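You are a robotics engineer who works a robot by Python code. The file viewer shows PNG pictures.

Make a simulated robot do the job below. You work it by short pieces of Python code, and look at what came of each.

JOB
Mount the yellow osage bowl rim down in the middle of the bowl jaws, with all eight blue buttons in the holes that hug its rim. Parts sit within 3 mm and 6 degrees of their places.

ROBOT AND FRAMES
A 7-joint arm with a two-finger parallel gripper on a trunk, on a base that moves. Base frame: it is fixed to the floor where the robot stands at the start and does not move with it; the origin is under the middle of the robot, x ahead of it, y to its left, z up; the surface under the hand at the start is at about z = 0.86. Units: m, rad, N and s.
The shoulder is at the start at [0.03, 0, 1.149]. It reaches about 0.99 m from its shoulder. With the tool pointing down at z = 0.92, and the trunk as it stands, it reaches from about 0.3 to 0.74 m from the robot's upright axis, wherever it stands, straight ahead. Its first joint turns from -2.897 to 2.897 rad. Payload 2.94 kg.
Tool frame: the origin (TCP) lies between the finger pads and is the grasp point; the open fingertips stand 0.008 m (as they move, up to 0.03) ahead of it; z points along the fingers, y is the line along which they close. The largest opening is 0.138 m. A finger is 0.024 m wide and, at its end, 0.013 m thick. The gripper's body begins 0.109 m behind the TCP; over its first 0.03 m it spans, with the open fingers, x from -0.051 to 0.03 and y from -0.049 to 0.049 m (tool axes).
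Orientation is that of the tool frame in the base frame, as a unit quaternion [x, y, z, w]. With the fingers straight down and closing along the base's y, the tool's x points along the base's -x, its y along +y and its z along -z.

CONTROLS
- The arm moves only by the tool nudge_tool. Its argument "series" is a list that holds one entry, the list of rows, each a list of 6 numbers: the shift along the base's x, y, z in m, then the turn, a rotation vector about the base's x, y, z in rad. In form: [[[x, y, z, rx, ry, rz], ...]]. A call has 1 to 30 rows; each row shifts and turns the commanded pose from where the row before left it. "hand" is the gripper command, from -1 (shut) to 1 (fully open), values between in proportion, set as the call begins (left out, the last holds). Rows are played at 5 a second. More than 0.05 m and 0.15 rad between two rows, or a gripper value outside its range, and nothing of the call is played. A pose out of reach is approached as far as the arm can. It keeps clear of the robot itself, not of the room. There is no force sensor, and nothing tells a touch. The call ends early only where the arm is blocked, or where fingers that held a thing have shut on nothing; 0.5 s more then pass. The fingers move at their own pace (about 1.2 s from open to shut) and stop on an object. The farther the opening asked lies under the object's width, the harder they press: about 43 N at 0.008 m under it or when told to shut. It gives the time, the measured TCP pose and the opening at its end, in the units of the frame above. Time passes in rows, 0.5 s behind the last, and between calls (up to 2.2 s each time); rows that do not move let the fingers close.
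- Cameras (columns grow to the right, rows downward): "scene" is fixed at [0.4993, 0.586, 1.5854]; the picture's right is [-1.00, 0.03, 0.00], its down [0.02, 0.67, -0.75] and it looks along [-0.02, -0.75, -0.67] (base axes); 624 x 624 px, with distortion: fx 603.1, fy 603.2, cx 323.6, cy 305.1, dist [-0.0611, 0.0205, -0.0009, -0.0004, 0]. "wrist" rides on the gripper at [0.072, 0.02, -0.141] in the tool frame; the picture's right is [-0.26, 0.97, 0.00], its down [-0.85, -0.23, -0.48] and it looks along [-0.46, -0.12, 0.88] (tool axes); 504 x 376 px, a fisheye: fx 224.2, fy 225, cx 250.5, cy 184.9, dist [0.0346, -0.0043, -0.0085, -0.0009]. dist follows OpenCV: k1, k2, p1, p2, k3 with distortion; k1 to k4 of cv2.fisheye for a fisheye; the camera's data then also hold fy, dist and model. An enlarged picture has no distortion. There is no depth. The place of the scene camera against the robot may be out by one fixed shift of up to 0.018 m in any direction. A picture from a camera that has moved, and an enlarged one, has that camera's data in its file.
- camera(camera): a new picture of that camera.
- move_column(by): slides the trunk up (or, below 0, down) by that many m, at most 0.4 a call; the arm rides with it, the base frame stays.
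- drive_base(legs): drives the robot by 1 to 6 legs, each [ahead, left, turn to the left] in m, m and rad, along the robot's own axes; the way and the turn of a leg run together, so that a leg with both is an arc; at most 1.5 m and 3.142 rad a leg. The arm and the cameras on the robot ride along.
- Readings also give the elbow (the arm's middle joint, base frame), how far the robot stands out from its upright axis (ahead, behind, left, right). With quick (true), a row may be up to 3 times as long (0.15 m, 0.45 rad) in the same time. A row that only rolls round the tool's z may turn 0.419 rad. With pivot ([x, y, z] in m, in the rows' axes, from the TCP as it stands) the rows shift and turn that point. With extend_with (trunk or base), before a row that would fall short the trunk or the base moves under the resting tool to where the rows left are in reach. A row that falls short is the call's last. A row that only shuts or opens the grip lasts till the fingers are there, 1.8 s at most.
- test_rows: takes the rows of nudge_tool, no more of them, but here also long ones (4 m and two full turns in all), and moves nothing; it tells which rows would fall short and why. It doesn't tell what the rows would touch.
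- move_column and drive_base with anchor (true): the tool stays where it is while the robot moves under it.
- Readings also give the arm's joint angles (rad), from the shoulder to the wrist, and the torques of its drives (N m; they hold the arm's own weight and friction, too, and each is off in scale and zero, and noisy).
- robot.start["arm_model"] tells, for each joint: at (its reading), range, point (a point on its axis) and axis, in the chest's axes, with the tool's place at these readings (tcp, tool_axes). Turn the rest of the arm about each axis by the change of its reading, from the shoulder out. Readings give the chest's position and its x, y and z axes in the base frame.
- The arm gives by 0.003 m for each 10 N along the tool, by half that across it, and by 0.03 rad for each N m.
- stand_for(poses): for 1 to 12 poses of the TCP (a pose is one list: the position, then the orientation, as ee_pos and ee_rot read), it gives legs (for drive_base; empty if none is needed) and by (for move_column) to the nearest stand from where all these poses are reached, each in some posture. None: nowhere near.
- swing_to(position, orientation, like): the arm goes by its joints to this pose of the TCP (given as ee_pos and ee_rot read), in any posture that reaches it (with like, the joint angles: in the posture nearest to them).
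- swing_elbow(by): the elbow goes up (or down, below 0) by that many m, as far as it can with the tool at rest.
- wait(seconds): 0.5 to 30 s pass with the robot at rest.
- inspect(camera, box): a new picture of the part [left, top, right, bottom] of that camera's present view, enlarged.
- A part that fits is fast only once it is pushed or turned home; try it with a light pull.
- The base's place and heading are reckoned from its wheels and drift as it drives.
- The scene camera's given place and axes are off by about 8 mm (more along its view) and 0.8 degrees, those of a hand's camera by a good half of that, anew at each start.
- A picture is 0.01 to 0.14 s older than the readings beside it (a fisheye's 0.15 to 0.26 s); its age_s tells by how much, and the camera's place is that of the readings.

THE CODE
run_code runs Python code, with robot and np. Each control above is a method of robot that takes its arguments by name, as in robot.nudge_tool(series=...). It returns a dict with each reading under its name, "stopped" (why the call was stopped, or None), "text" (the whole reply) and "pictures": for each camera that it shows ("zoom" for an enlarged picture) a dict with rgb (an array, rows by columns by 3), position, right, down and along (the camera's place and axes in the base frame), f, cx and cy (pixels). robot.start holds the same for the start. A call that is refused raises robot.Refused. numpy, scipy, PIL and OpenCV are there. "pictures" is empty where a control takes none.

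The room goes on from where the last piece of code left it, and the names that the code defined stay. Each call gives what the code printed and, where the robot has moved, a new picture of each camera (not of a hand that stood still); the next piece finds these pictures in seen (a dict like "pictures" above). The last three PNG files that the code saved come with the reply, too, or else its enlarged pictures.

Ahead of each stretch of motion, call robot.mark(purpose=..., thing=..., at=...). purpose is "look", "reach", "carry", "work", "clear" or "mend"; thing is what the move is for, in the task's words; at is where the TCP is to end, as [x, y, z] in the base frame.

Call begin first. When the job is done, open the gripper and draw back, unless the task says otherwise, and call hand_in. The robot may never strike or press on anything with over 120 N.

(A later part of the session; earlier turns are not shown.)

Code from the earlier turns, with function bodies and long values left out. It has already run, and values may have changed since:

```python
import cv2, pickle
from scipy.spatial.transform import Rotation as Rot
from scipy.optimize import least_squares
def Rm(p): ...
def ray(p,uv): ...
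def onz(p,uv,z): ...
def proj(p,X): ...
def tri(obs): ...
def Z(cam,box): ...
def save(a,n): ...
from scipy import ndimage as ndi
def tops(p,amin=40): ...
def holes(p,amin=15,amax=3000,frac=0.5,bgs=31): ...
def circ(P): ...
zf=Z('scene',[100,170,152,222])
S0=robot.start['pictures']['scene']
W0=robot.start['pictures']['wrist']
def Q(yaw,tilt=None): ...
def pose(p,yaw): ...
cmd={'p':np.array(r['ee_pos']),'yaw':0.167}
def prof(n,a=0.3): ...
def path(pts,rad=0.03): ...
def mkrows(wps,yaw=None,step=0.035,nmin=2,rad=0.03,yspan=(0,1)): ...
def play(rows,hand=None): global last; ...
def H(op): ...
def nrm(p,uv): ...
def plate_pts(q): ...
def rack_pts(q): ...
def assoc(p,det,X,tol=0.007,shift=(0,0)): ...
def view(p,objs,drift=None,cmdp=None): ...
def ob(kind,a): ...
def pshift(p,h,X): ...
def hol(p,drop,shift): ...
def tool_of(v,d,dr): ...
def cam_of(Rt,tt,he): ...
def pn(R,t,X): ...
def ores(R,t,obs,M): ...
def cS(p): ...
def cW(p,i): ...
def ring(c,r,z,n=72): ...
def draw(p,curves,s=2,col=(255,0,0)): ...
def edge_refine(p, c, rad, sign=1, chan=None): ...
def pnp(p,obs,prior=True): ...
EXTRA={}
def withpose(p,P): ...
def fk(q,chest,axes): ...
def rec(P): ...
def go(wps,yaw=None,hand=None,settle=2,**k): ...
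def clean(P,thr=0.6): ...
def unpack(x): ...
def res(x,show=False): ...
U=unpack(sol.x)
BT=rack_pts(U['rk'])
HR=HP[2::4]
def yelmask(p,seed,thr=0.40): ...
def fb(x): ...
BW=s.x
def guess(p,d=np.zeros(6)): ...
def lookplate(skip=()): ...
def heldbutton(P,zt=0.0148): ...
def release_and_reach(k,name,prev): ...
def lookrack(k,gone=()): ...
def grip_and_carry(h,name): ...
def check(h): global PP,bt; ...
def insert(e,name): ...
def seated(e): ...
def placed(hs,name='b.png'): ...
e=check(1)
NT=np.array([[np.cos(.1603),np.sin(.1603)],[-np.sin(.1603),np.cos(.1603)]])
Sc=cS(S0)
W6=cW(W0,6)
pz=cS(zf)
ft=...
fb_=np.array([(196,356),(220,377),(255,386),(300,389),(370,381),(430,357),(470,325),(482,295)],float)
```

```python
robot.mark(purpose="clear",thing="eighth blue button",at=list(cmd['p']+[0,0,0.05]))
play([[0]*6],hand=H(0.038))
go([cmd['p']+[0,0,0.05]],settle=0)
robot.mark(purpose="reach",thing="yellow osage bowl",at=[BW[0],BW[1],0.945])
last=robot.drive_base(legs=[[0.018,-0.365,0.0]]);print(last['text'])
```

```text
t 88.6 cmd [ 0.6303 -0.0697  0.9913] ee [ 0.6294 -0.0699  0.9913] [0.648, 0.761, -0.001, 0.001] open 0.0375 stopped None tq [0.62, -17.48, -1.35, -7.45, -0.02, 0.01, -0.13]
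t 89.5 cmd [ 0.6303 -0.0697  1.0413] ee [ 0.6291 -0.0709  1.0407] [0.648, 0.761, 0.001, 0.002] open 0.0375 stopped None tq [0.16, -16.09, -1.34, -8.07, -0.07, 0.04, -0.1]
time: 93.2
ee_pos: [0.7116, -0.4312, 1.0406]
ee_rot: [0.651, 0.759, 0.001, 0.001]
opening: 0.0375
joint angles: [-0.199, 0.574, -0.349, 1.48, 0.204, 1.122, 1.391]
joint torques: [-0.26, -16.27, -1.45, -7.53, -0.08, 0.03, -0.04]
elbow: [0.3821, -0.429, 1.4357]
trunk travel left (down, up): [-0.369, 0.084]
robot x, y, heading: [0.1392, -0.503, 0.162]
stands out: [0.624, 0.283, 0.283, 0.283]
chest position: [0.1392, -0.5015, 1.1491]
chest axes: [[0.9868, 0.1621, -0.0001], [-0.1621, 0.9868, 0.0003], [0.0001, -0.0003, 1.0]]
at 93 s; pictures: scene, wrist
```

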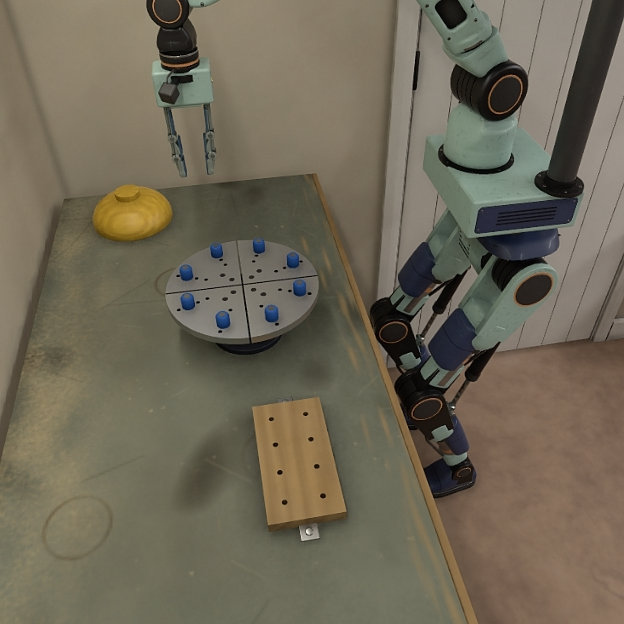

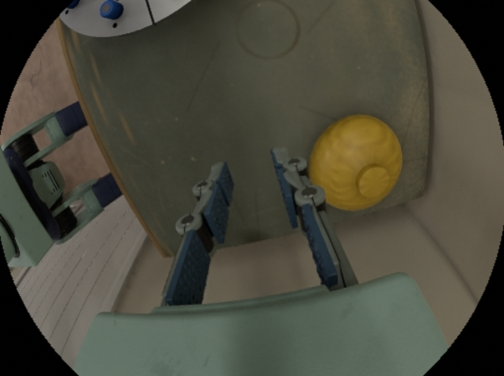

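```python
cmd['p']=np.array(last['ee_pos'])+[0.0005,0.0008,0.0004];cmd['yaw']-=0.005
placed(range(8))
wB7=Z('wrist',[300,105,412,217]);g=guess(wB7)
c=yelmask(wB7,(250,250));P=onz(g,c,BW[2]);v=g['position'][:2]-BW[:2];v/=np.linalg.norm(v);d=P[:,:2]-BW[:2];m=(d@v)/np.linalg.norm(d,axis=1)>0.6
print(circ(P[m]),BW)
wJ7=Z('wrist',[60,0,190,60])
save(draw(g,[ring(BW,0.082,BW[2]),ring(BW,0.025,0.927)]),'a.png')
# reach tests
def rowsto(p,R,n=12):
    R0=Rot.from_quat(last['ee_rot']);rv=(R*R0.inv()).as_rotvec();return [[*((np.array(p)-cmd['p'])/n),*(rv/n)]]*n
az=np.arctan2(BW[1]+0.503,BW[0]-0.139);print('az',az,np.hypot(BW[1]+0.503,BW[0]-0.139))
for tilt in (0,0.07,0.14):
    R=Rot.from_euler('z',az)*Rot.from_euler('y',-tilt)*Rot.from_quat([0,1,0,0]);print(R.as_matrix()[:,2])
    rows=rowsto([BW[0]-0.025*tilt,BW[1],0.99],R)+[[0,0,-0.045,0,0,0],[0,0,0.04,0,0,0],[-0.04,0.04,0.10,0,0,0]]
    print(tilt,robot.test_rows(series=[rows])['text'])
```

```text
0 top off (mm, as xy) [-0.45  0.05]
1 top off (mm, as xy) [-0.01  0.33]
2 top off (mm, as xy) [-0.44  0.06]
3 top off (mm, as xy) [-0.08  0.26]
4 top off (mm, as xy) [-0.35  0.14]
5 top off (mm, as xy) [-0.3   0.33]
6 top off (mm, as xy) [-0.53  0.14]
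7 top off (mm, as xy) [0.39 0.15]
(array([ 0.88  , -0.5087]), np.float64(0.08204319339329236), np.float64(0.00012397422486679814)) [ 0.8761 -0.506   0.8582  0.082 ]
az -0.004093242076459479 0.7371290614505684
[ 0.  0. -1.]
0 would fall short: row 14 (row 14: the arm is stretched; short by 0.006 m and 0.0 rad; another posture of the arm reaches the last pose; with extend_with the robot looks for a place from which the rows are in reach)
[ 0.0699 -0.0003 -0.9976]
0.07 every row is in reach
[ 0.1395 -0.0006 -0.9902]
0.14 every row is in reach
at 93 s; pictures: scene, wrist, b.png, a.png
```

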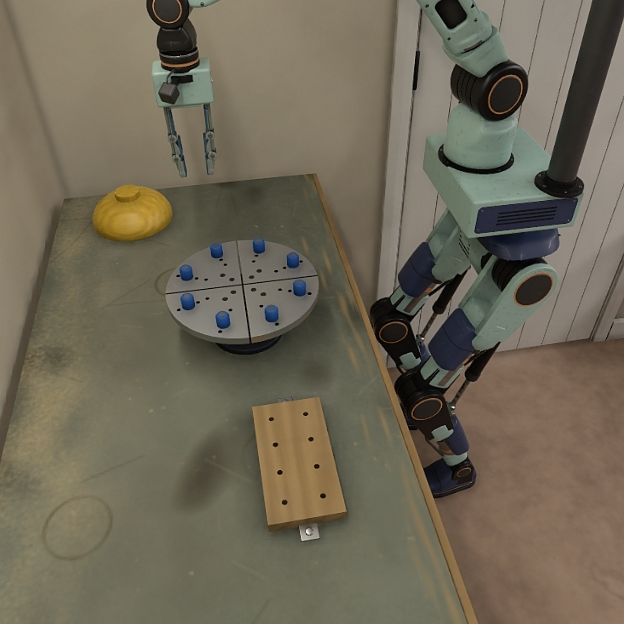

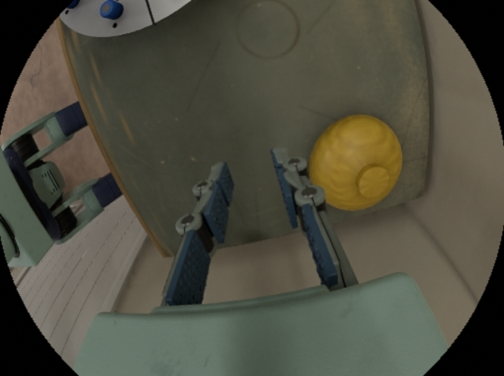

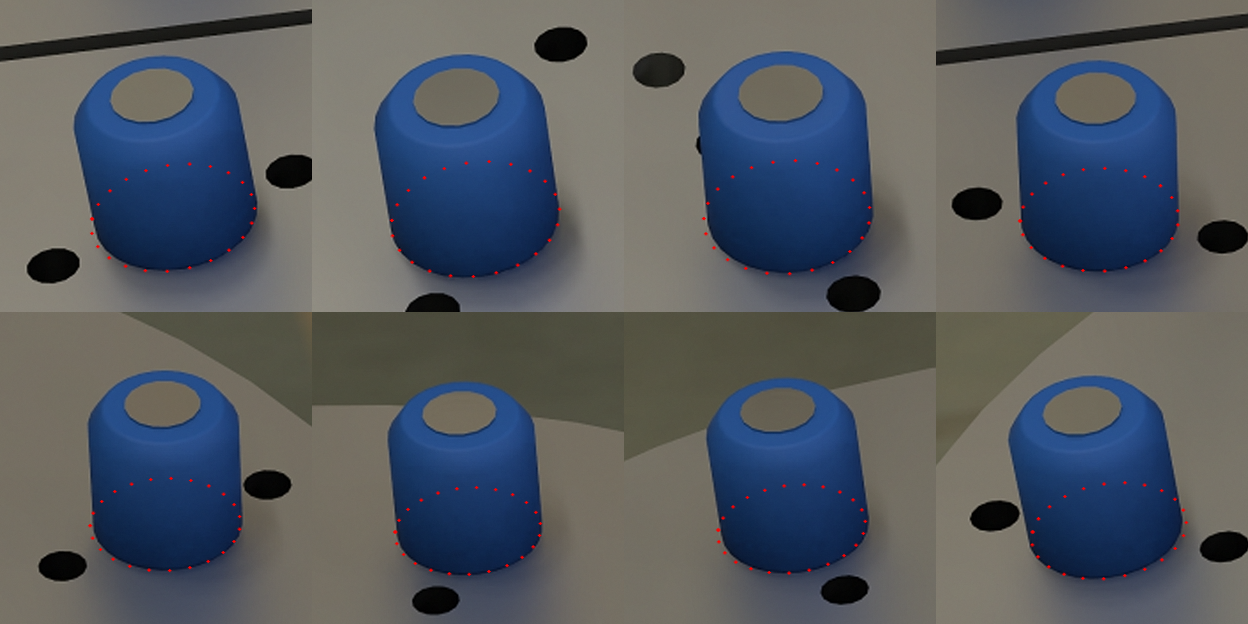

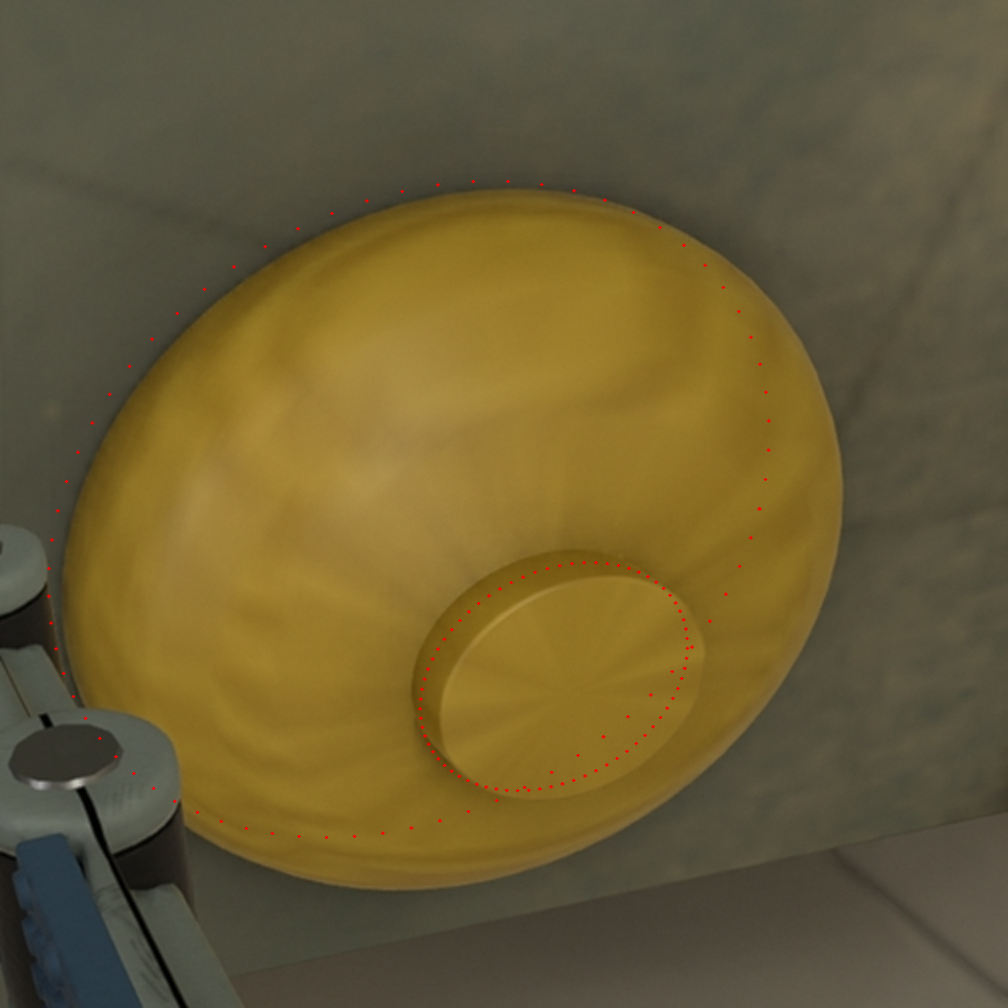

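```python
TILT=0.11
def play(rows,hand=None):
    global last
    rows=np.array(rows,float);kw={} if hand is None else {'hand':float(hand)}
    last=robot.nudge_tool(series=[rows.tolist()],**kw)
    cmd['p']=cmd['p']+rows[:,:3].sum(0);cmd['yaw']+=rows[:,5].sum()
    print('t',last['time'],'cmd',cmd['p'],'ee',np.array(last['ee_pos']),last['ee_rot'],'open',last['opening'],'stopped',last['stopped'],'\n  tq',last['joint torques'],'q',last['joint angles'])
    if last['stopped']: print(last['text'])
    return last
BC=np.array([0.8800,-0.5087])
Rg=Rot.from_euler('y',-TILT)*Rot.from_quat([0,1,0,0])
rv=(Rg*Q(cmd['yaw']).inv()).as_rotvec()
tg=np.array([BC[0]-0.025*TILT-0.001,BC[1],0.972])
rows=mkrows([[tg[0],tg[1],1.02],tg],yaw=0.0,rad=0.05,yspan=(0,0.9))
rows[:,3:]=rows[:,5:6]/rows[:,5].sum()*rv
print(len(rows),robot.test_rows(series=[rows.tolist()])['text'])
robot.mark(purpose="reach",thing="yellow osage bowl",at=[tg[0],tg[1],0.947])
play(np.r_[rows,np.zeros((4,6))],hand=H(0.075));cmd['yaw']=0.0
wB8=Z('wrist',[150,55,350,255]);g=guess(wB8);sB8=Z('scene',[80,140,185,245])
c=yelmask(wB8,(250,150));P=onz(g,c,BW[2]);v=g['position'][:2]-BC;v/=np.linalg.norm(v);d=P[:,:2]-BC;m=((d@v)/np.linalg.norm(d,axis=1)>0.75)&(np.linalg.norm(d,axis=1)>0.07)
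print(circ(P[m]))
save(draw(g,[ring(BC,0.082,BW[2]),ring(BC,0.025,0.927)]),'a.png');save(sB8['rgb'],'b.png')
```

```text
15 every row is in reach
t 97.0 cmd [ 0.8762 -0.5087  0.972 ] ee [ 0.8748 -0.51    0.9731] [-0.002, 0.998, 0.001, 0.056] open 0.0744 stopped None 
  tq [-0.06, -22.41, 0.1, -8.21, -0.02, -0.19, -0.04] q [0.166, 1.049, -0.044, 0.784, 0.045, 1.199, -0.04]
(array([ 0.8797, -0.5104]), np.float64(0.08347480588293271), np.float64(0.00011252129041300326))
at 97 s; pictures: scene, wrist, a.png, b.png
```

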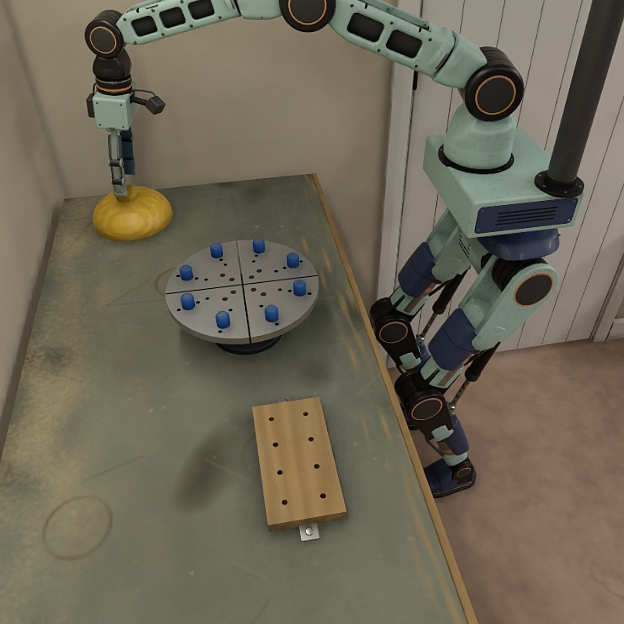

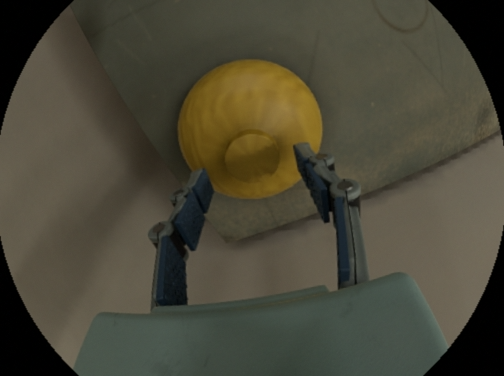

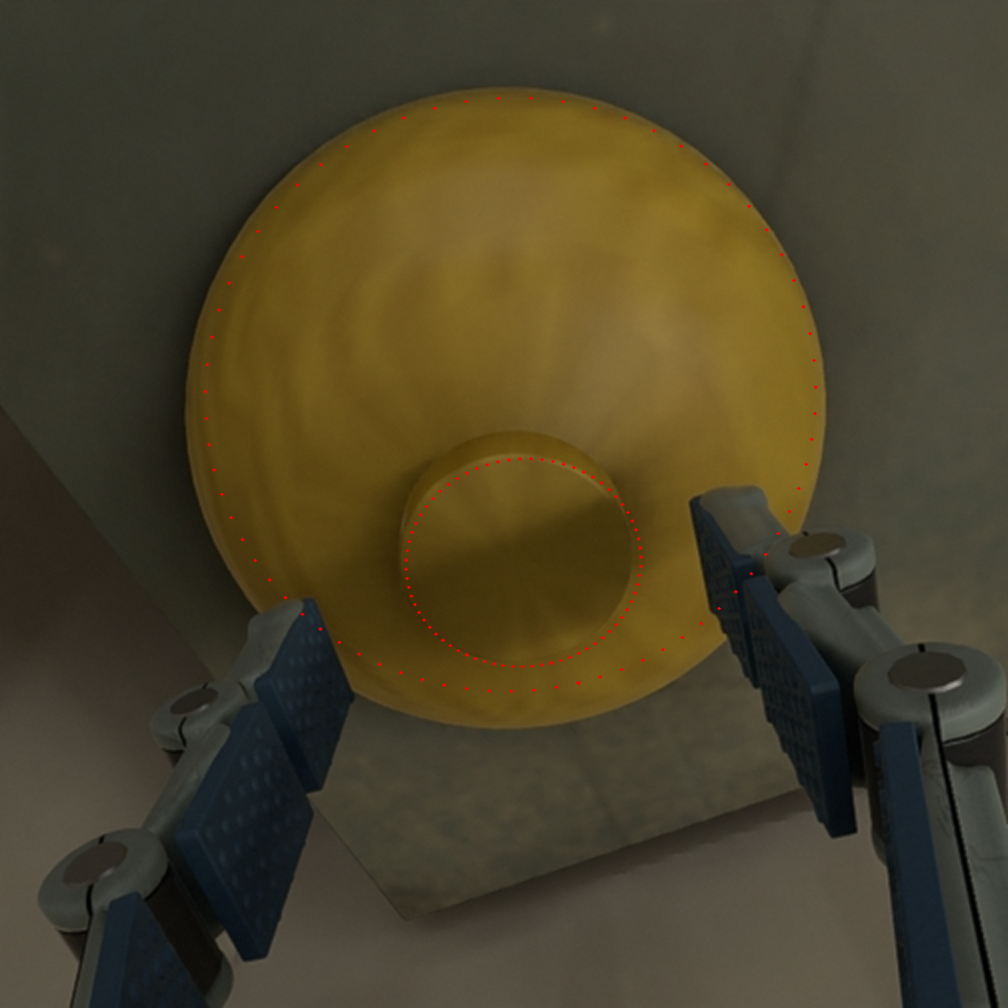

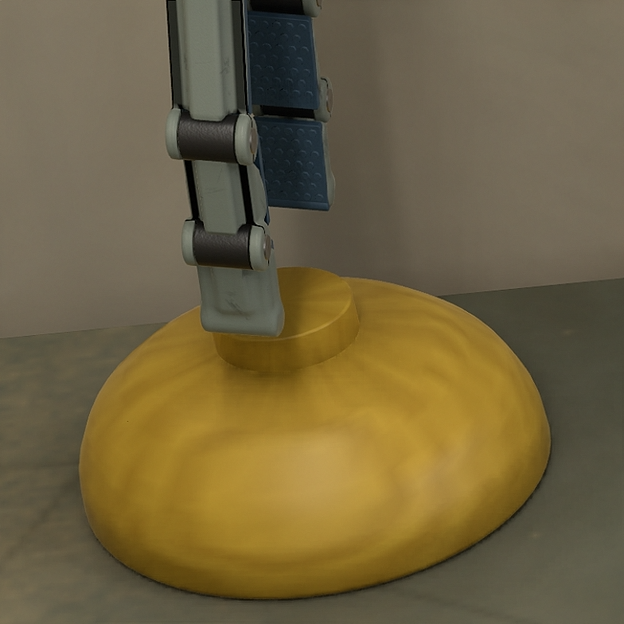

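```python
wT8=Z('wrist',[195,110,315,230]);g=guess(wT8);sT8=Z('scene',[95,150,160,215])
def footfit(g,c0,z,r=0.025):
    a=cv2.GaussianBlur(g['rgb'].astype(np.float32).sum(2),(0,0),1.0);th=np.linspace(0,2*np.pi,120,endpoint=False);best=None
    for dx in np.arange(-0.004,0.0041,0.0002):
        for dy in np.arange(-0.004,0.0041,0.0002):
            f=lambda rr: ndi.map_coordinates(a,proj(g,np.c_[c0[0]+dx+rr*np.cos(th),c0[1]+dy+rr*np.sin(th),np.full(120,z)])[:,::-1].T,order=1)
            s=np.sqrt(np.abs(f(r-0.0004)-f(r+0.0004))).mean()
            if best is None or s>best[0]: best=(s,c0[0]+dx,c0[1]+dy)
    return best
for z in (0.925,0.927,0.929): print(z,footfit(g,BC,z))
fc=np.array(footfit(g,BC,0.927)[1:])
Rt,tt=tool_of(view(wT8,[]),np.zeros(6),None);print('tool',tt,'pad',tt+Rt[:,2]*0.025,'foot',fc)
g2=guess(wB8);g2['position']=g2['position']+np.r_[BW[:2]-fc,0]
X,er=tri([(g2,(313/2,600/2)),(cS(sB8),(329,211))]);print('tip corner',X,er,(X-np.r_[BW[:2]-fc,0]-tt)@Rt)
save(draw(g,[ring(fc,0.025,0.927,40),ring(fc,0.025,0.915,40)]),'a.png');save(sT8['rgb'],'b.png')
```

```text
0.925 (np.float32(4.589938), np.float64(0.8796), np.float64(-0.5101))
0.927 (np.float32(4.50201), np.float64(0.8786), np.float64(-0.5101))
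0.929 (np.float32(3.6703084), np.float64(0.8778), np.float64(-0.5101))
tool [ 0.8749 -0.5111  0.9707] pad [ 0.8777 -0.5111  0.9458] foot [ 0.8786 -0.5101]
tip corner [ 0.864  -0.5449  0.9418] [np.float64(0.0006283883636887006), np.float64(0.0006283883636885875)] [ 0.0116 -0.0379  0.0278]
at 97 s; pictures: a.png, b.png
```

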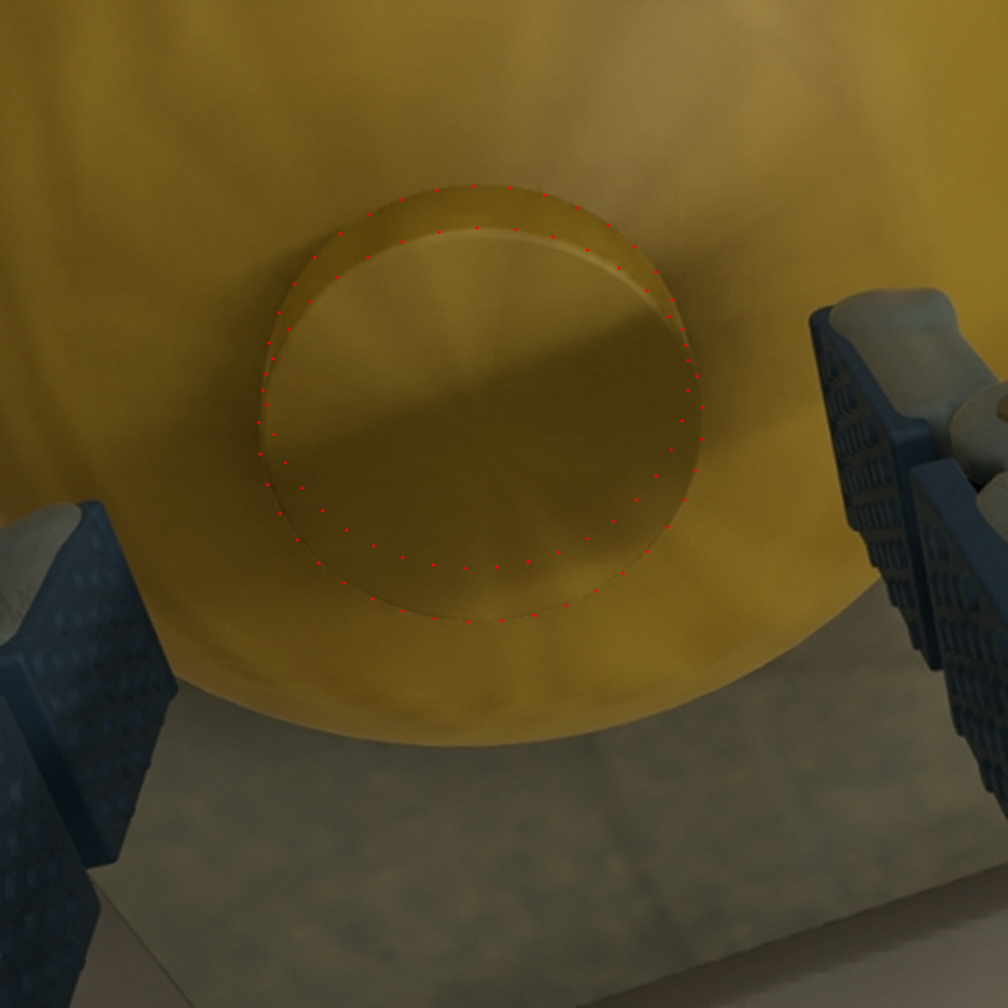

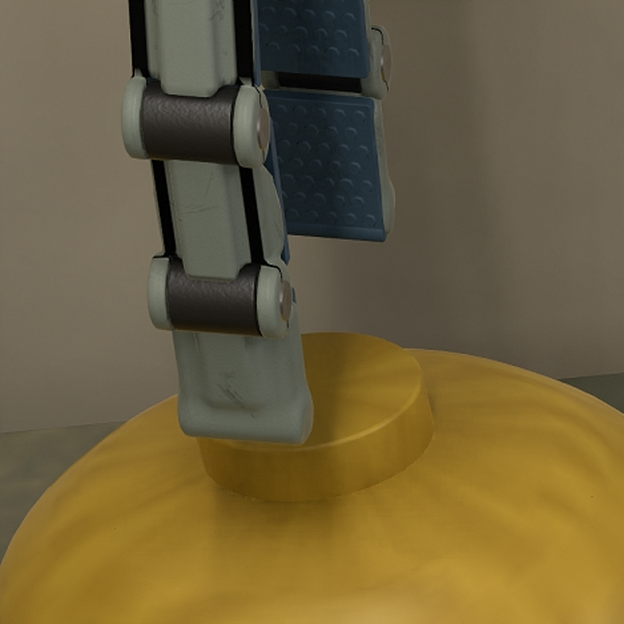

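```python
go([cmd['p']+[0.001,0.001,-0.024]],step=0.012,settle=0)
play([[0]*6],hand=-1)
wT9=Z('wrist',[195,110,315,230]);wB9=Z('wrist',[150,55,350,255]);sT9=Z('scene',[95,150,160,215]);sB9=Z('scene',[80,160,185,265])
save(wB9['rgb'],'a.png');save(sT9['rgb'],'b.png');save(draw(cS(sB9),[ring(BW,0.082,BW[2])],1),'c.png')
```

```text
t 98.0 cmd [ 0.8772 -0.5077  0.948 ] ee [ 0.8768 -0.5081  0.9479] [-0.002, 0.998, 0.001, 0.056] open 0.0744 stopped None 
  tq [-0.17, -23.38, 0.13, -7.94, -0.02, -0.27, -0.05] q [0.164, 1.077, -0.044, 0.798, 0.045, 1.157, -0.038]
t 99.2 cmd [ 0.8772 -0.5077  0.948 ] ee [ 0.8767 -0.5083  0.9482] [-0.001, 0.998, 0.0, 0.056] open 0.0489 stopped None 
  tq [0.03, -22.51, 0.19, -8.2, 0.02, -0.19, -0.18] q [0.164, 1.075, -0.044, 0.798, 0.045, 1.157, -0.037]
at 99 s; pictures: scene, wrist, a.png, b.png, c.png
```

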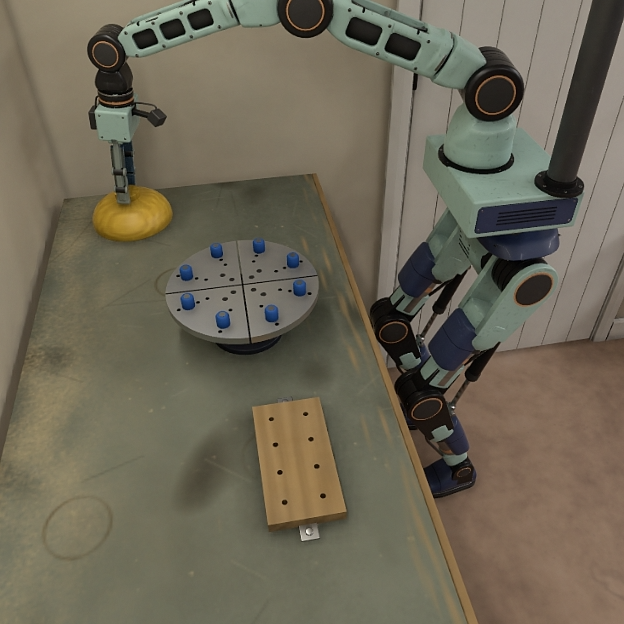

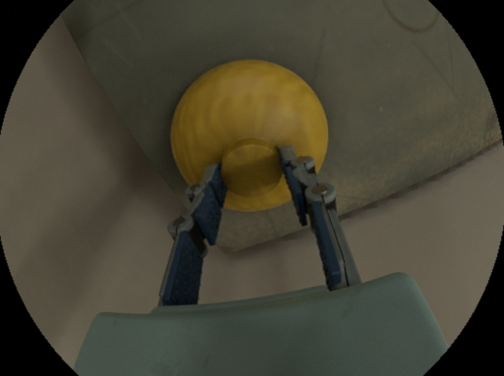

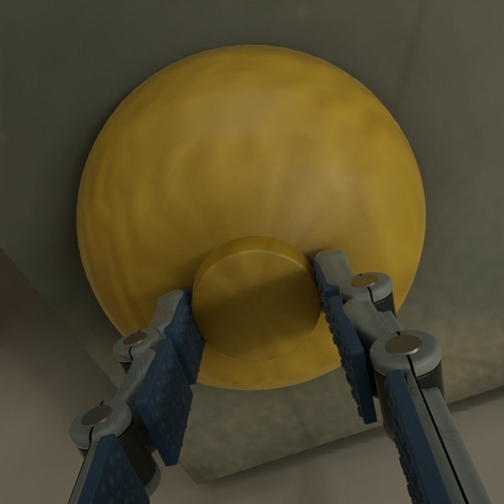

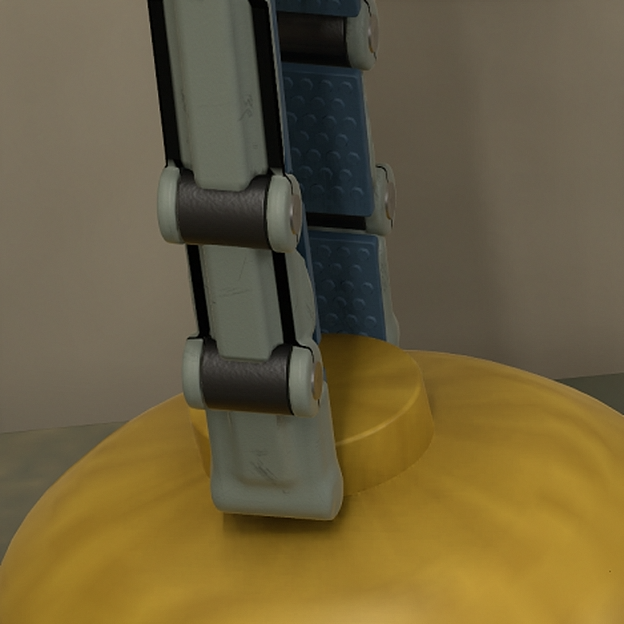

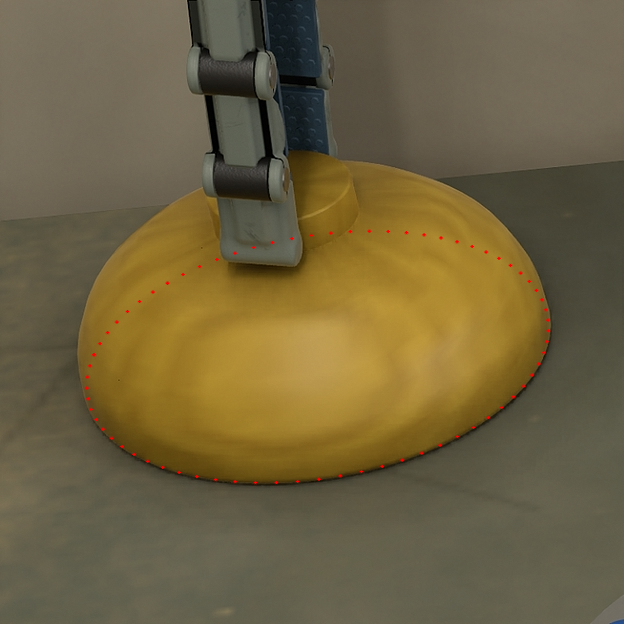

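```python
G9=guess(wT9);fc9=np.array(footfit(G9,fc,0.927)[1:]);print('foot',fc9)
Rt9,tt9=tool_of(view(wT9,[]),np.zeros(6),None);print(tt9)
tg=[0.6103,-0.1638,1.078]
rows=mkrows([[*cmd['p'][:2],1.01],[0.79,-0.395,1.10],[tg[0],tg[1],1.10],tg],rad=0.05,step=0.032)
print(len(rows),robot.test_rows(series=[rows.tolist()])['text'])
robot.mark(purpose="carry",thing="yellow osage bowl",at=[tg[0],tg[1],1.046])
play(np.r_[rows,np.zeros((4,6))])
wT10=Z('wrist',[195,110,315,230]);wB10=Z('wrist',[150,55,350,255]);sB10=Z('scene',[155,180,335,360])
save(wB10['rgb'],'a.png');save(sB10['rgb'],'b.png')
```

```text
foot [ 0.8778 -0.5087]
[ 0.8748 -0.5087  0.9482]
22 every row is in reach
t 104.5 cmd [ 0.6103 -0.1638  1.078 ] ee [ 0.6103 -0.1658  1.0776] [-0.001, 0.998, 0.0, 0.056] open 0.0489 stopped None 
  tq [-0.13, -17.14, 0.31, -8.78, -0.17, -0.26, -0.08] q [-0.51, 0.469, 0.007, 1.506, -0.082, 1.08, 0.71]
at 105 s; pictures: scene, wrist, a.png, b.png
```

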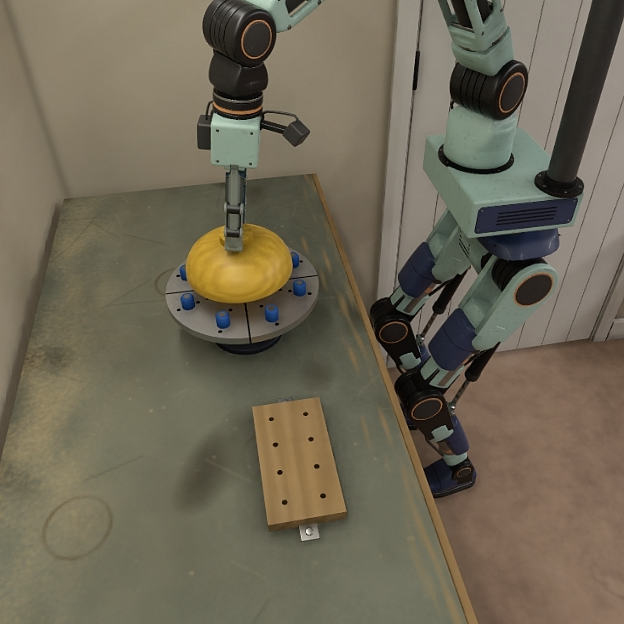

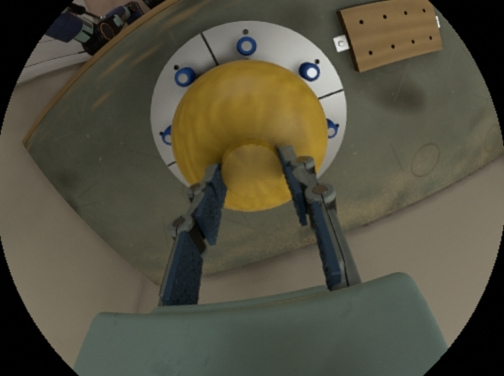

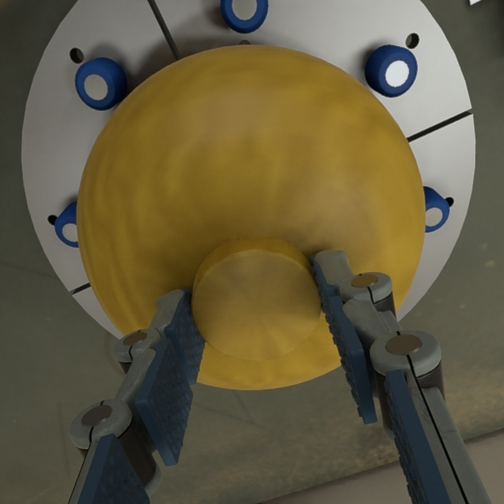

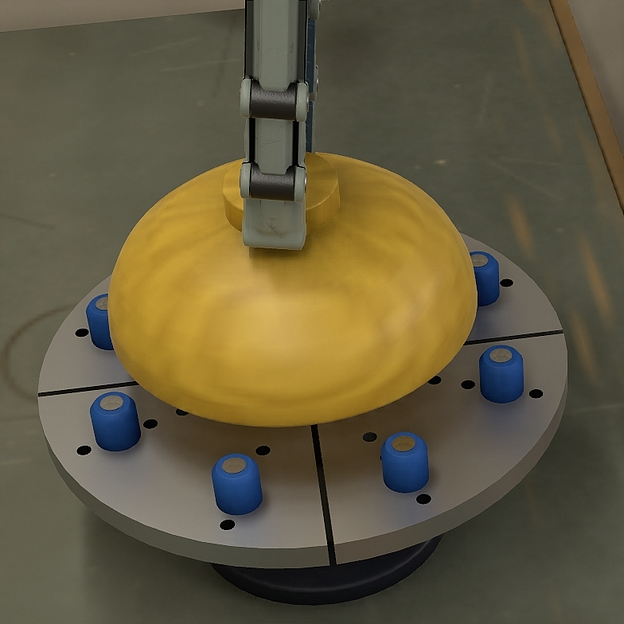

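```python
offs=np.array([[-0.45,-0.1],[0,0.2],[-0.44,-0.1],[-0.08,0.1],[-0.35,0],[-0.3,0.2],[-0.53,0],[0.39,0]])/1000
EXTRA['T']=HR+np.c_[offs,np.full(8,0.0200)];EXTRA['K']=BT-[0,0,0.0200]
Rc9,tc9=Rm(G9).T,G9['position']
rimC=(np.r_[fc9,BW[2]]-tc9)@Rc9;footC=(np.r_[fc9,0.927]-tc9)@Rc9
CEN=np.array(U['pl'][:3])
def bowlcheck():
    a=Z('wrist',[150,10,345,150]);b=Z('wrist',[335,0,450,90]);s=Z('scene',[165,190,320,345]);w=Z('wrist',[150,55,350,255])
    o=ob('T',assoc(guess(a),tops(a,150),EXTRA['T'],0.012))+ob('K',assoc(guess(b),holes(b,amin=8,frac=0.6),EXTRA['K'],0.012))
    P=pnp(a,o);print([(x[0],x[1]) for x in o],np.abs(P['e']).max(1))
    rim=P['Rc']@rimC+P['tc'];foot=P['Rc']@footC+P['tc'];print('rim - centre (wrist)',rim-CEN,'axis',(foot-rim)/np.linalg.norm(foot-rim))
    c9=yelmask(wB9,(250,150));c10=yelmask(w,(250,150));print('in-hand',circ(c9[c9[:,1]<200])[:2],circ(c10[c10[:,1]<200])[:2])
    ps=cS(s);c=yelmask(s,tuple(proj(ps,rim+[0,0.05,0.04])[0].astype(int)),0.45);Pp=onz(ps,c,rim[2]);v=ps['position'][:2]-rim[:2];v/=np.linalg.norm(v);d=Pp[:,:2]-rim[:2]
    m=((d@v)/np.linalg.norm(d,axis=1)>0.6)&(abs(np.linalg.norm(d,axis=1)-0.082)<0.003)
    q=least_squares(lambda x:np.linalg.norm(Pp[m,:2]-x,axis=1)-0.082,rim[:2],loss='cauchy',f_scale=0.0004);print('rim - centre (scene)',q.x-CEN[:2],m.sum())
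    save(draw(ps,[ring(rim,0.082,rim[2])],1.5),'a.png');save(a['rgb'],'b.png')
    return rim,q.x
rim,qs=bowlcheck()
```

```text
pnp n 11 med err 0.04 max 0.16 d [-0.0024  0.0048  0.0006  0.0021 -0.0011 -0.0038] tool-cmd [-0.0019  0.0009 -0.0007] zaxis [ 0.1134  0.0017 -0.9935]
[('T', 3), ('T', 2), ('T', 4), ('K', 3), ('K', 2), ('K', 1), ('K', 7), ('K', 0), ('K', 6), ('K', 5), ('K', 4)] [0.1406 0.0993 0.0593 0.1368 0.0224 0.0412 0.1098 0.0893 0.1082 0.0414 0.1617]
rim - centre (wrist) [ 0.0025 -0.0014  0.0311] axis [-0.0029 -0.0005  1.    ]
in-hand (array([250.4168, 221.3279]), np.float64(175.0662780349387)) (array([250.9435, 219.9587]), np.float64(173.11687929652578))
rim - centre (scene) [ 0.0025 -0.0014] 0
at 105 s; pictures: a.png, b.png
```

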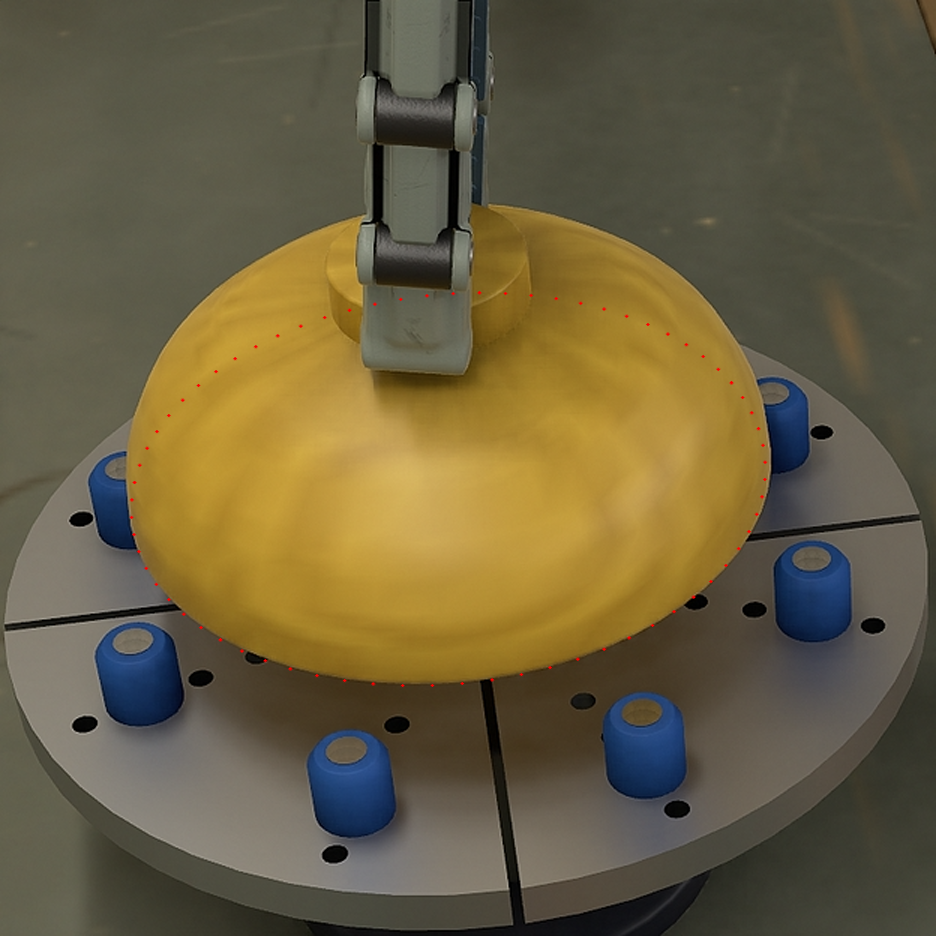

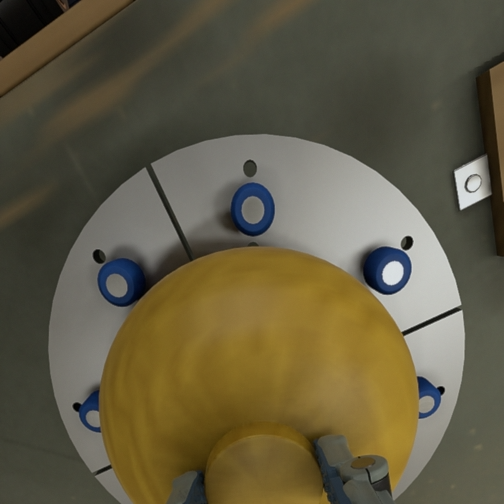

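```python
play([[-0.0015,0.001,-0.002,0,0,0],[-0.0007,0.0005,-0.004,0,0,0],[0,0,-0.005,0,0,0],[0,0,-0.005,0,0,0],[0,0,-0.005,0,0,0],[0,0,-0.003,0,0,0]]+[[0]*6]*3)
rim,qs=bowlcheck()
```

```text
t 106.4 cmd [ 0.6081 -0.1623  1.054 ] ee [ 0.6069 -0.1643  1.0546] [-0.001, 0.998, 0.0, 0.057] open 0.0489 stopped None 
  tq [-1.11, -16.24, 1.16, -7.94, 0.29, 0.15, -0.04] q [-0.518, 0.487, 0.005, 1.552, -0.089, 1.016, 0.728]
pnp n 13 med err 0.08 max 1.23 d [-0.0019  0.0034  0.0004  0.0008 -0.0026 -0.006 ] tool-cmd [-0.0029  0.0013 -0.0013] zaxis [ 0.1168  0.0006 -0.9932]
[('T', 3), ('T', 2), ('T', 4), ('T', 1), ('T', 5), ('K', 3), ('K', 2), ('K', 1), ('K', 7), ('K', 0), ('K', 6), ('K', 5), ('K', 4)] [1.2344 0.1224 0.0786 0.3762 0.0371 0.1303 0.1863 0.1429 0.1387 0.0885 0.0934 0.0843 0.3417]
rim - centre (wrist) [-0.0004  0.0004  0.0065] axis [-0.0063  0.0006  1.    ]
in-hand (array([250.4168, 221.3279]), np.float64(175.0662780349387)) (array([250.9967, 220.5738]), np.float64(173.16463801135566))
rim - centre (scene) [-0.0004  0.0004] 0
at 106 s; pictures: scene, wrist, a.png, b.png
```

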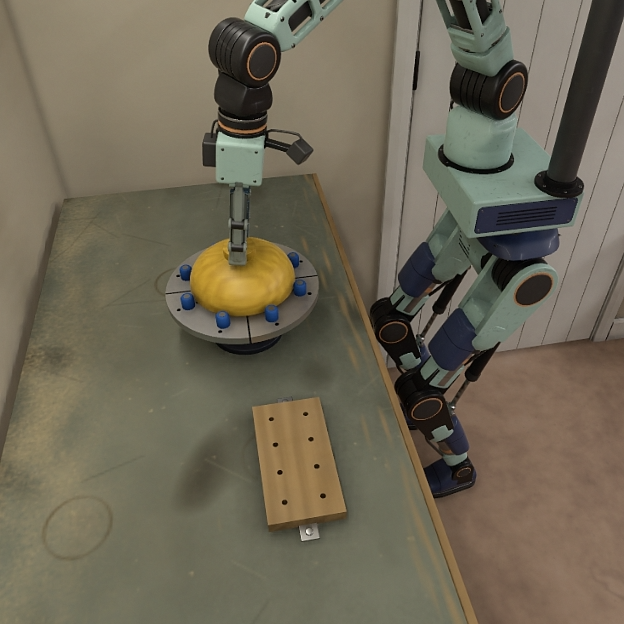

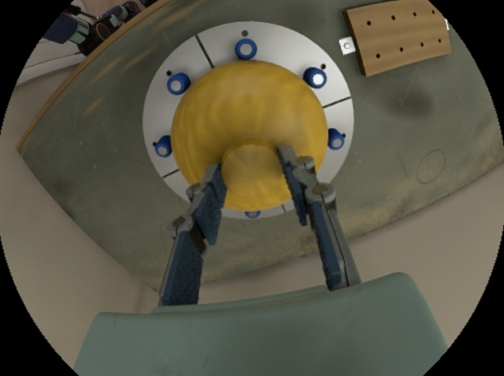

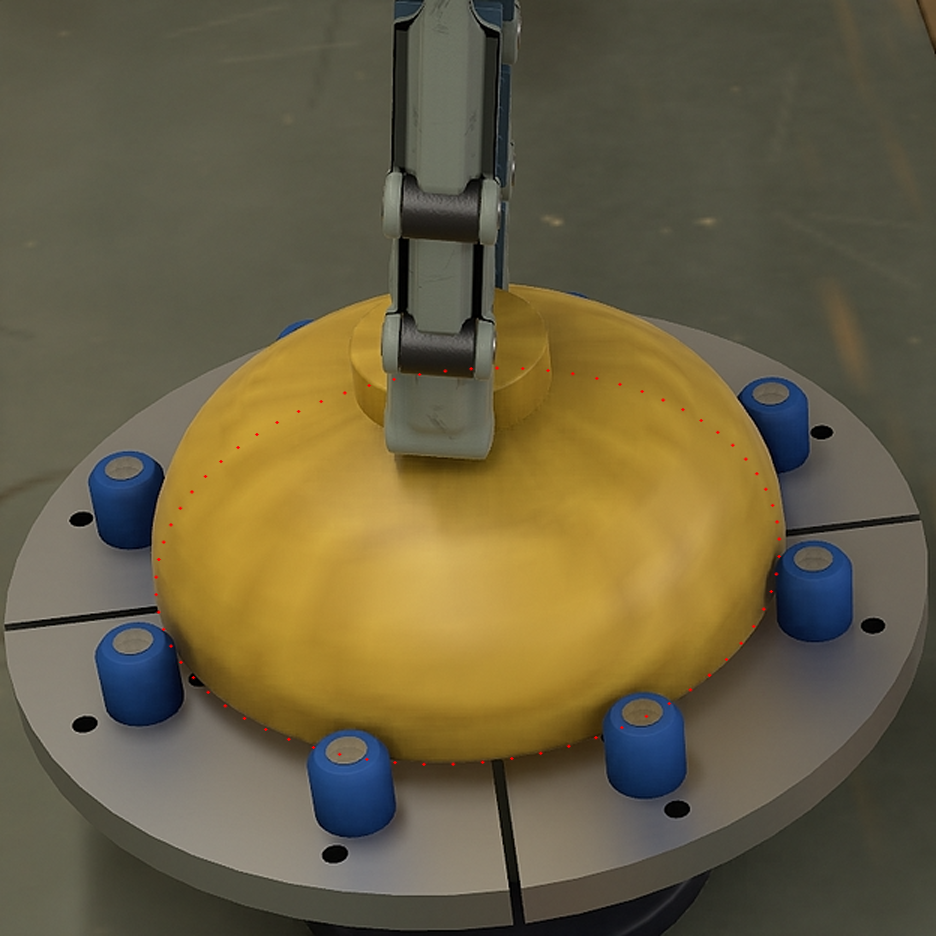

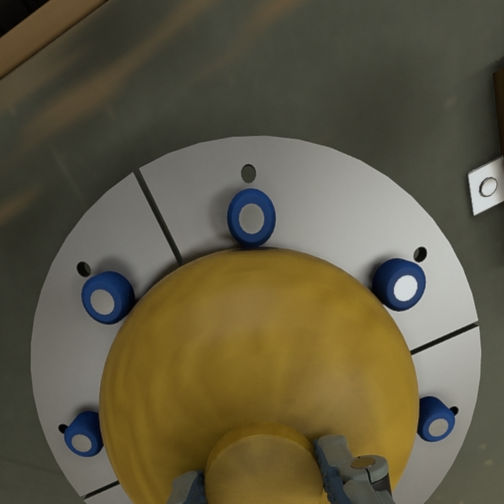

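```python
play([[0.0008,0,-0.003,0,0,0],[0,0,-0.003,0,0,0],[0,0,-0.0025,0,0,0]]+[[0]*6]*3)
rim,qs=bowlcheck()
```

```text
t 107.7 cmd [ 0.6089 -0.1623  1.0455] ee [ 0.6091 -0.1628  1.0464] [-0.002, 0.998, 0.0, 0.056] open 0.0489 stopped None 
  tq [-1.05, -15.58, 0.45, -7.33, -0.06, -0.4, 0.11] q [-0.517, 0.499, 0.007, 1.555, -0.087, 1.002, 0.726]
pnp n 13 med err 0.07 max 0.58 d [-0.0011  0.0041 -0.0008  0.0022 -0.0004 -0.0053] tool-cmd [-0.0028  0.0016  0.0001] zaxis [ 0.1135  0.0023 -0.9935]
[('T', 3), ('T', 2), ('T', 4), ('T', 1), ('T', 5), ('K', 3), ('K', 2), ('K', 1), ('K', 7), ('K', 0), ('K', 6), ('K', 5), ('K', 4)] [0.339  0.2669 0.1668 0.5844 0.0627 0.1659 0.174  0.1769 0.1746 0.1584 0.0679 0.1397 0.2943]
rim - centre (wrist) [ 0.0002  0.0009 -0.0006] axis [-0.003  -0.0011  1.    ]
in-hand (array([250.4168, 221.3279]), np.float64(175.0662780349387)) (array([251.0922, 221.4603]), np.float64(173.3939755674605))
rim - centre (scene) [0.0002 0.0009] 0
at 108 s; pictures: scene, wrist, a.png, b.png
```

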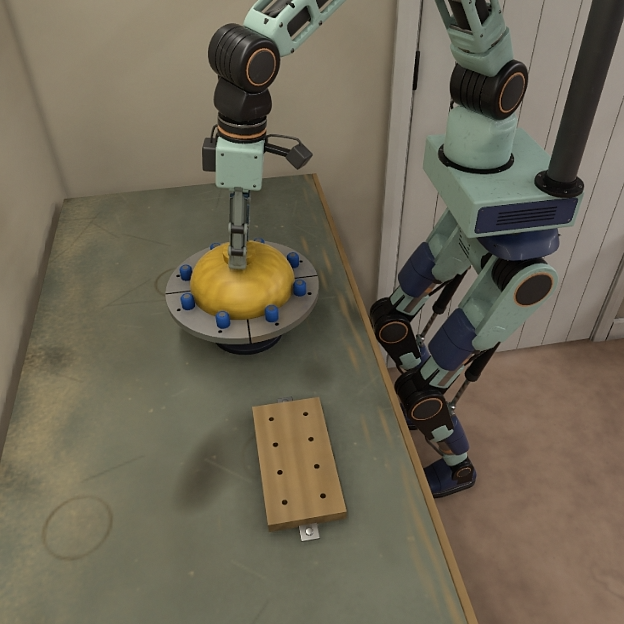

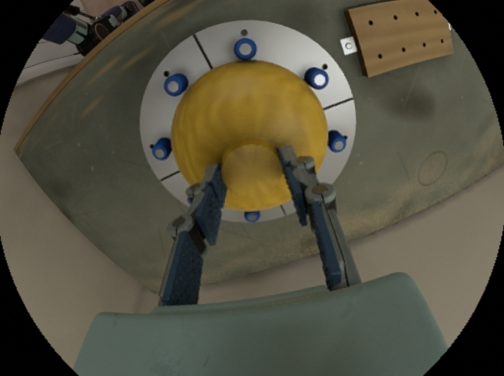

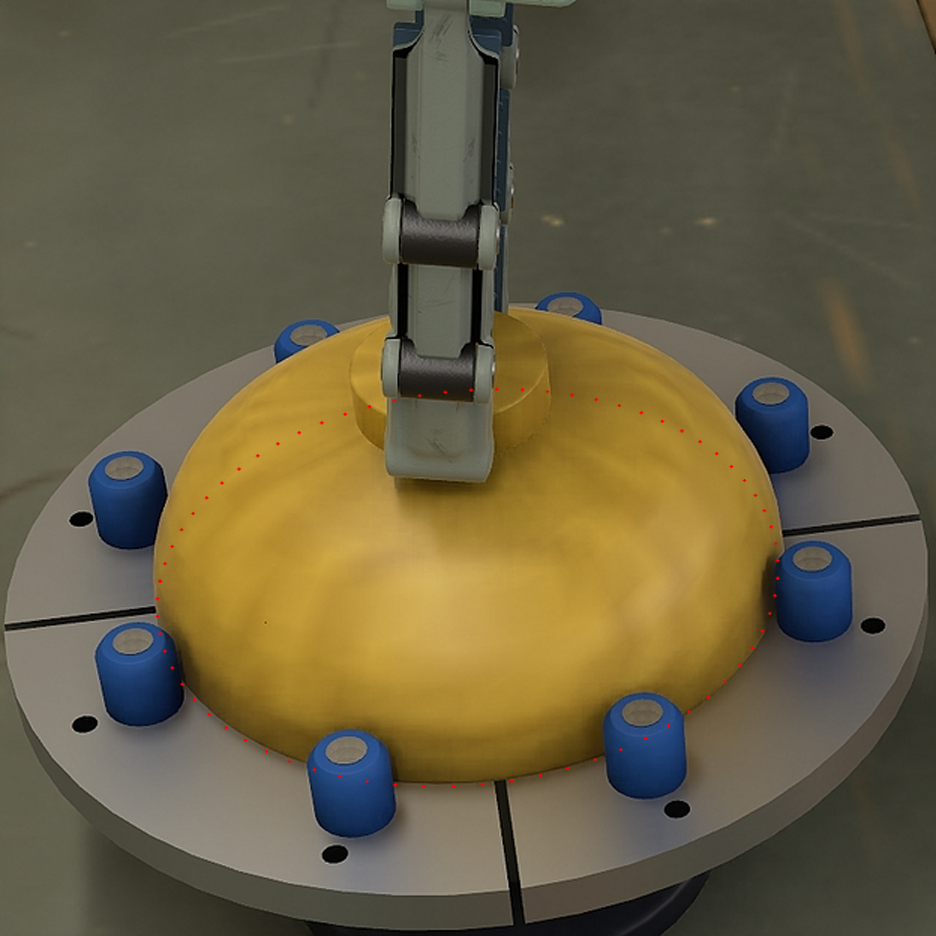

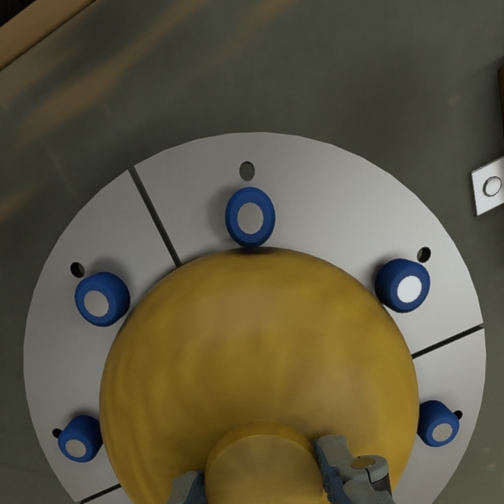

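```python
robot.mark(purpose="clear",thing="yellow osage bowl",at=list(cmd['p']+[0,0,0.11]))
play([[0]*6],hand=H(0.08))
go([cmd['p']+[0,0,0.11]],hand=1,settle=2)
s=Z('scene',[160,205,325,370]);ps=cS(s)
a=cv2.GaussianBlur(s['rgb'].astype(np.float32),(0,0),0.7);sat=(a[...,0]-a[...,2])/(a[...,0]+a[...,2]+1)
pts=[]
for th in np.radians(np.r_[45:62:2,89:110:2,136:153:2]):
    rr=np.arange(0.074,0.09,0.0001);X=np.c_[CEN[0]+rr*np.cos(th),CEN[1]+rr*np.sin(th),np.full(len(rr),CEN[2])]
    v=ndi.map_coordinates(sat,proj(ps,X)[:,::-1].T,order=1);pts.append(X[ndi.gaussian_filter1d(v,4,order=1).argmin(),:2])
pts=np.array(pts);q=least_squares(lambda x:np.linalg.norm(pts-x,axis=1)-0.082,CEN[:2],loss='cauchy',f_scale=0.0004);print('bowl off centre mm',(q.x-CEN[:2])*1000,q.fun.std())
save(draw(ps,[ring(CEN,0.082,CEN[2]),ring(CEN,0.025,CEN[2]+0.0688,30)]+[ring(h,0.00525,CEN[2]+0.02,12) for h in HR],1.6),'a.png')
placed([0,1,2,3,4,7],'c.png')
save(Z('wrist',[165,15,330,180])['rgb'],'b.png')
```

```text
t 108.5 cmd [ 0.6089 -0.1623  1.0455] ee [ 0.6083 -0.1629  1.0442] [-0.002, 0.998, 0.0, 0.056] open 0.0797 stopped None 
  tq [0.3, -16.31, 0.16, -7.76, -0.11, -0.17, -0.1] q [-0.517, 0.501, 0.007, 1.555, -0.087, 1.0, 0.728]
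t 109.8 cmd [ 0.6089 -0.1623  1.1555] ee [ 0.6085 -0.1627  1.1566] [-0.002, 0.998, 0.001, 0.056] open 0.1378 stopped None 
  tq [-0.12, -15.06, 0.32, -8.39, -0.18, -0.11, -0.05] q [-0.513, 0.417, 0.012, 1.358, -0.079, 1.278, 0.703]
bowl off centre mm [-0.9157  0.5849] 0.0002337047866973601
0 top off (mm, as xy) [-0.46  0.06]
1 top off (mm, as xy) [-0.01  0.32]
2 top off (mm, as xy) [-0.5   0.08]
3 top off (mm, as xy) [-0.28  0.32]
4 top off (mm, as xy) [-0.34  0.13]
7 top off (mm, as xy) [0.39 0.14]
at 110 s; pictures: scene, wrist, a.png, c.png, b.png
```

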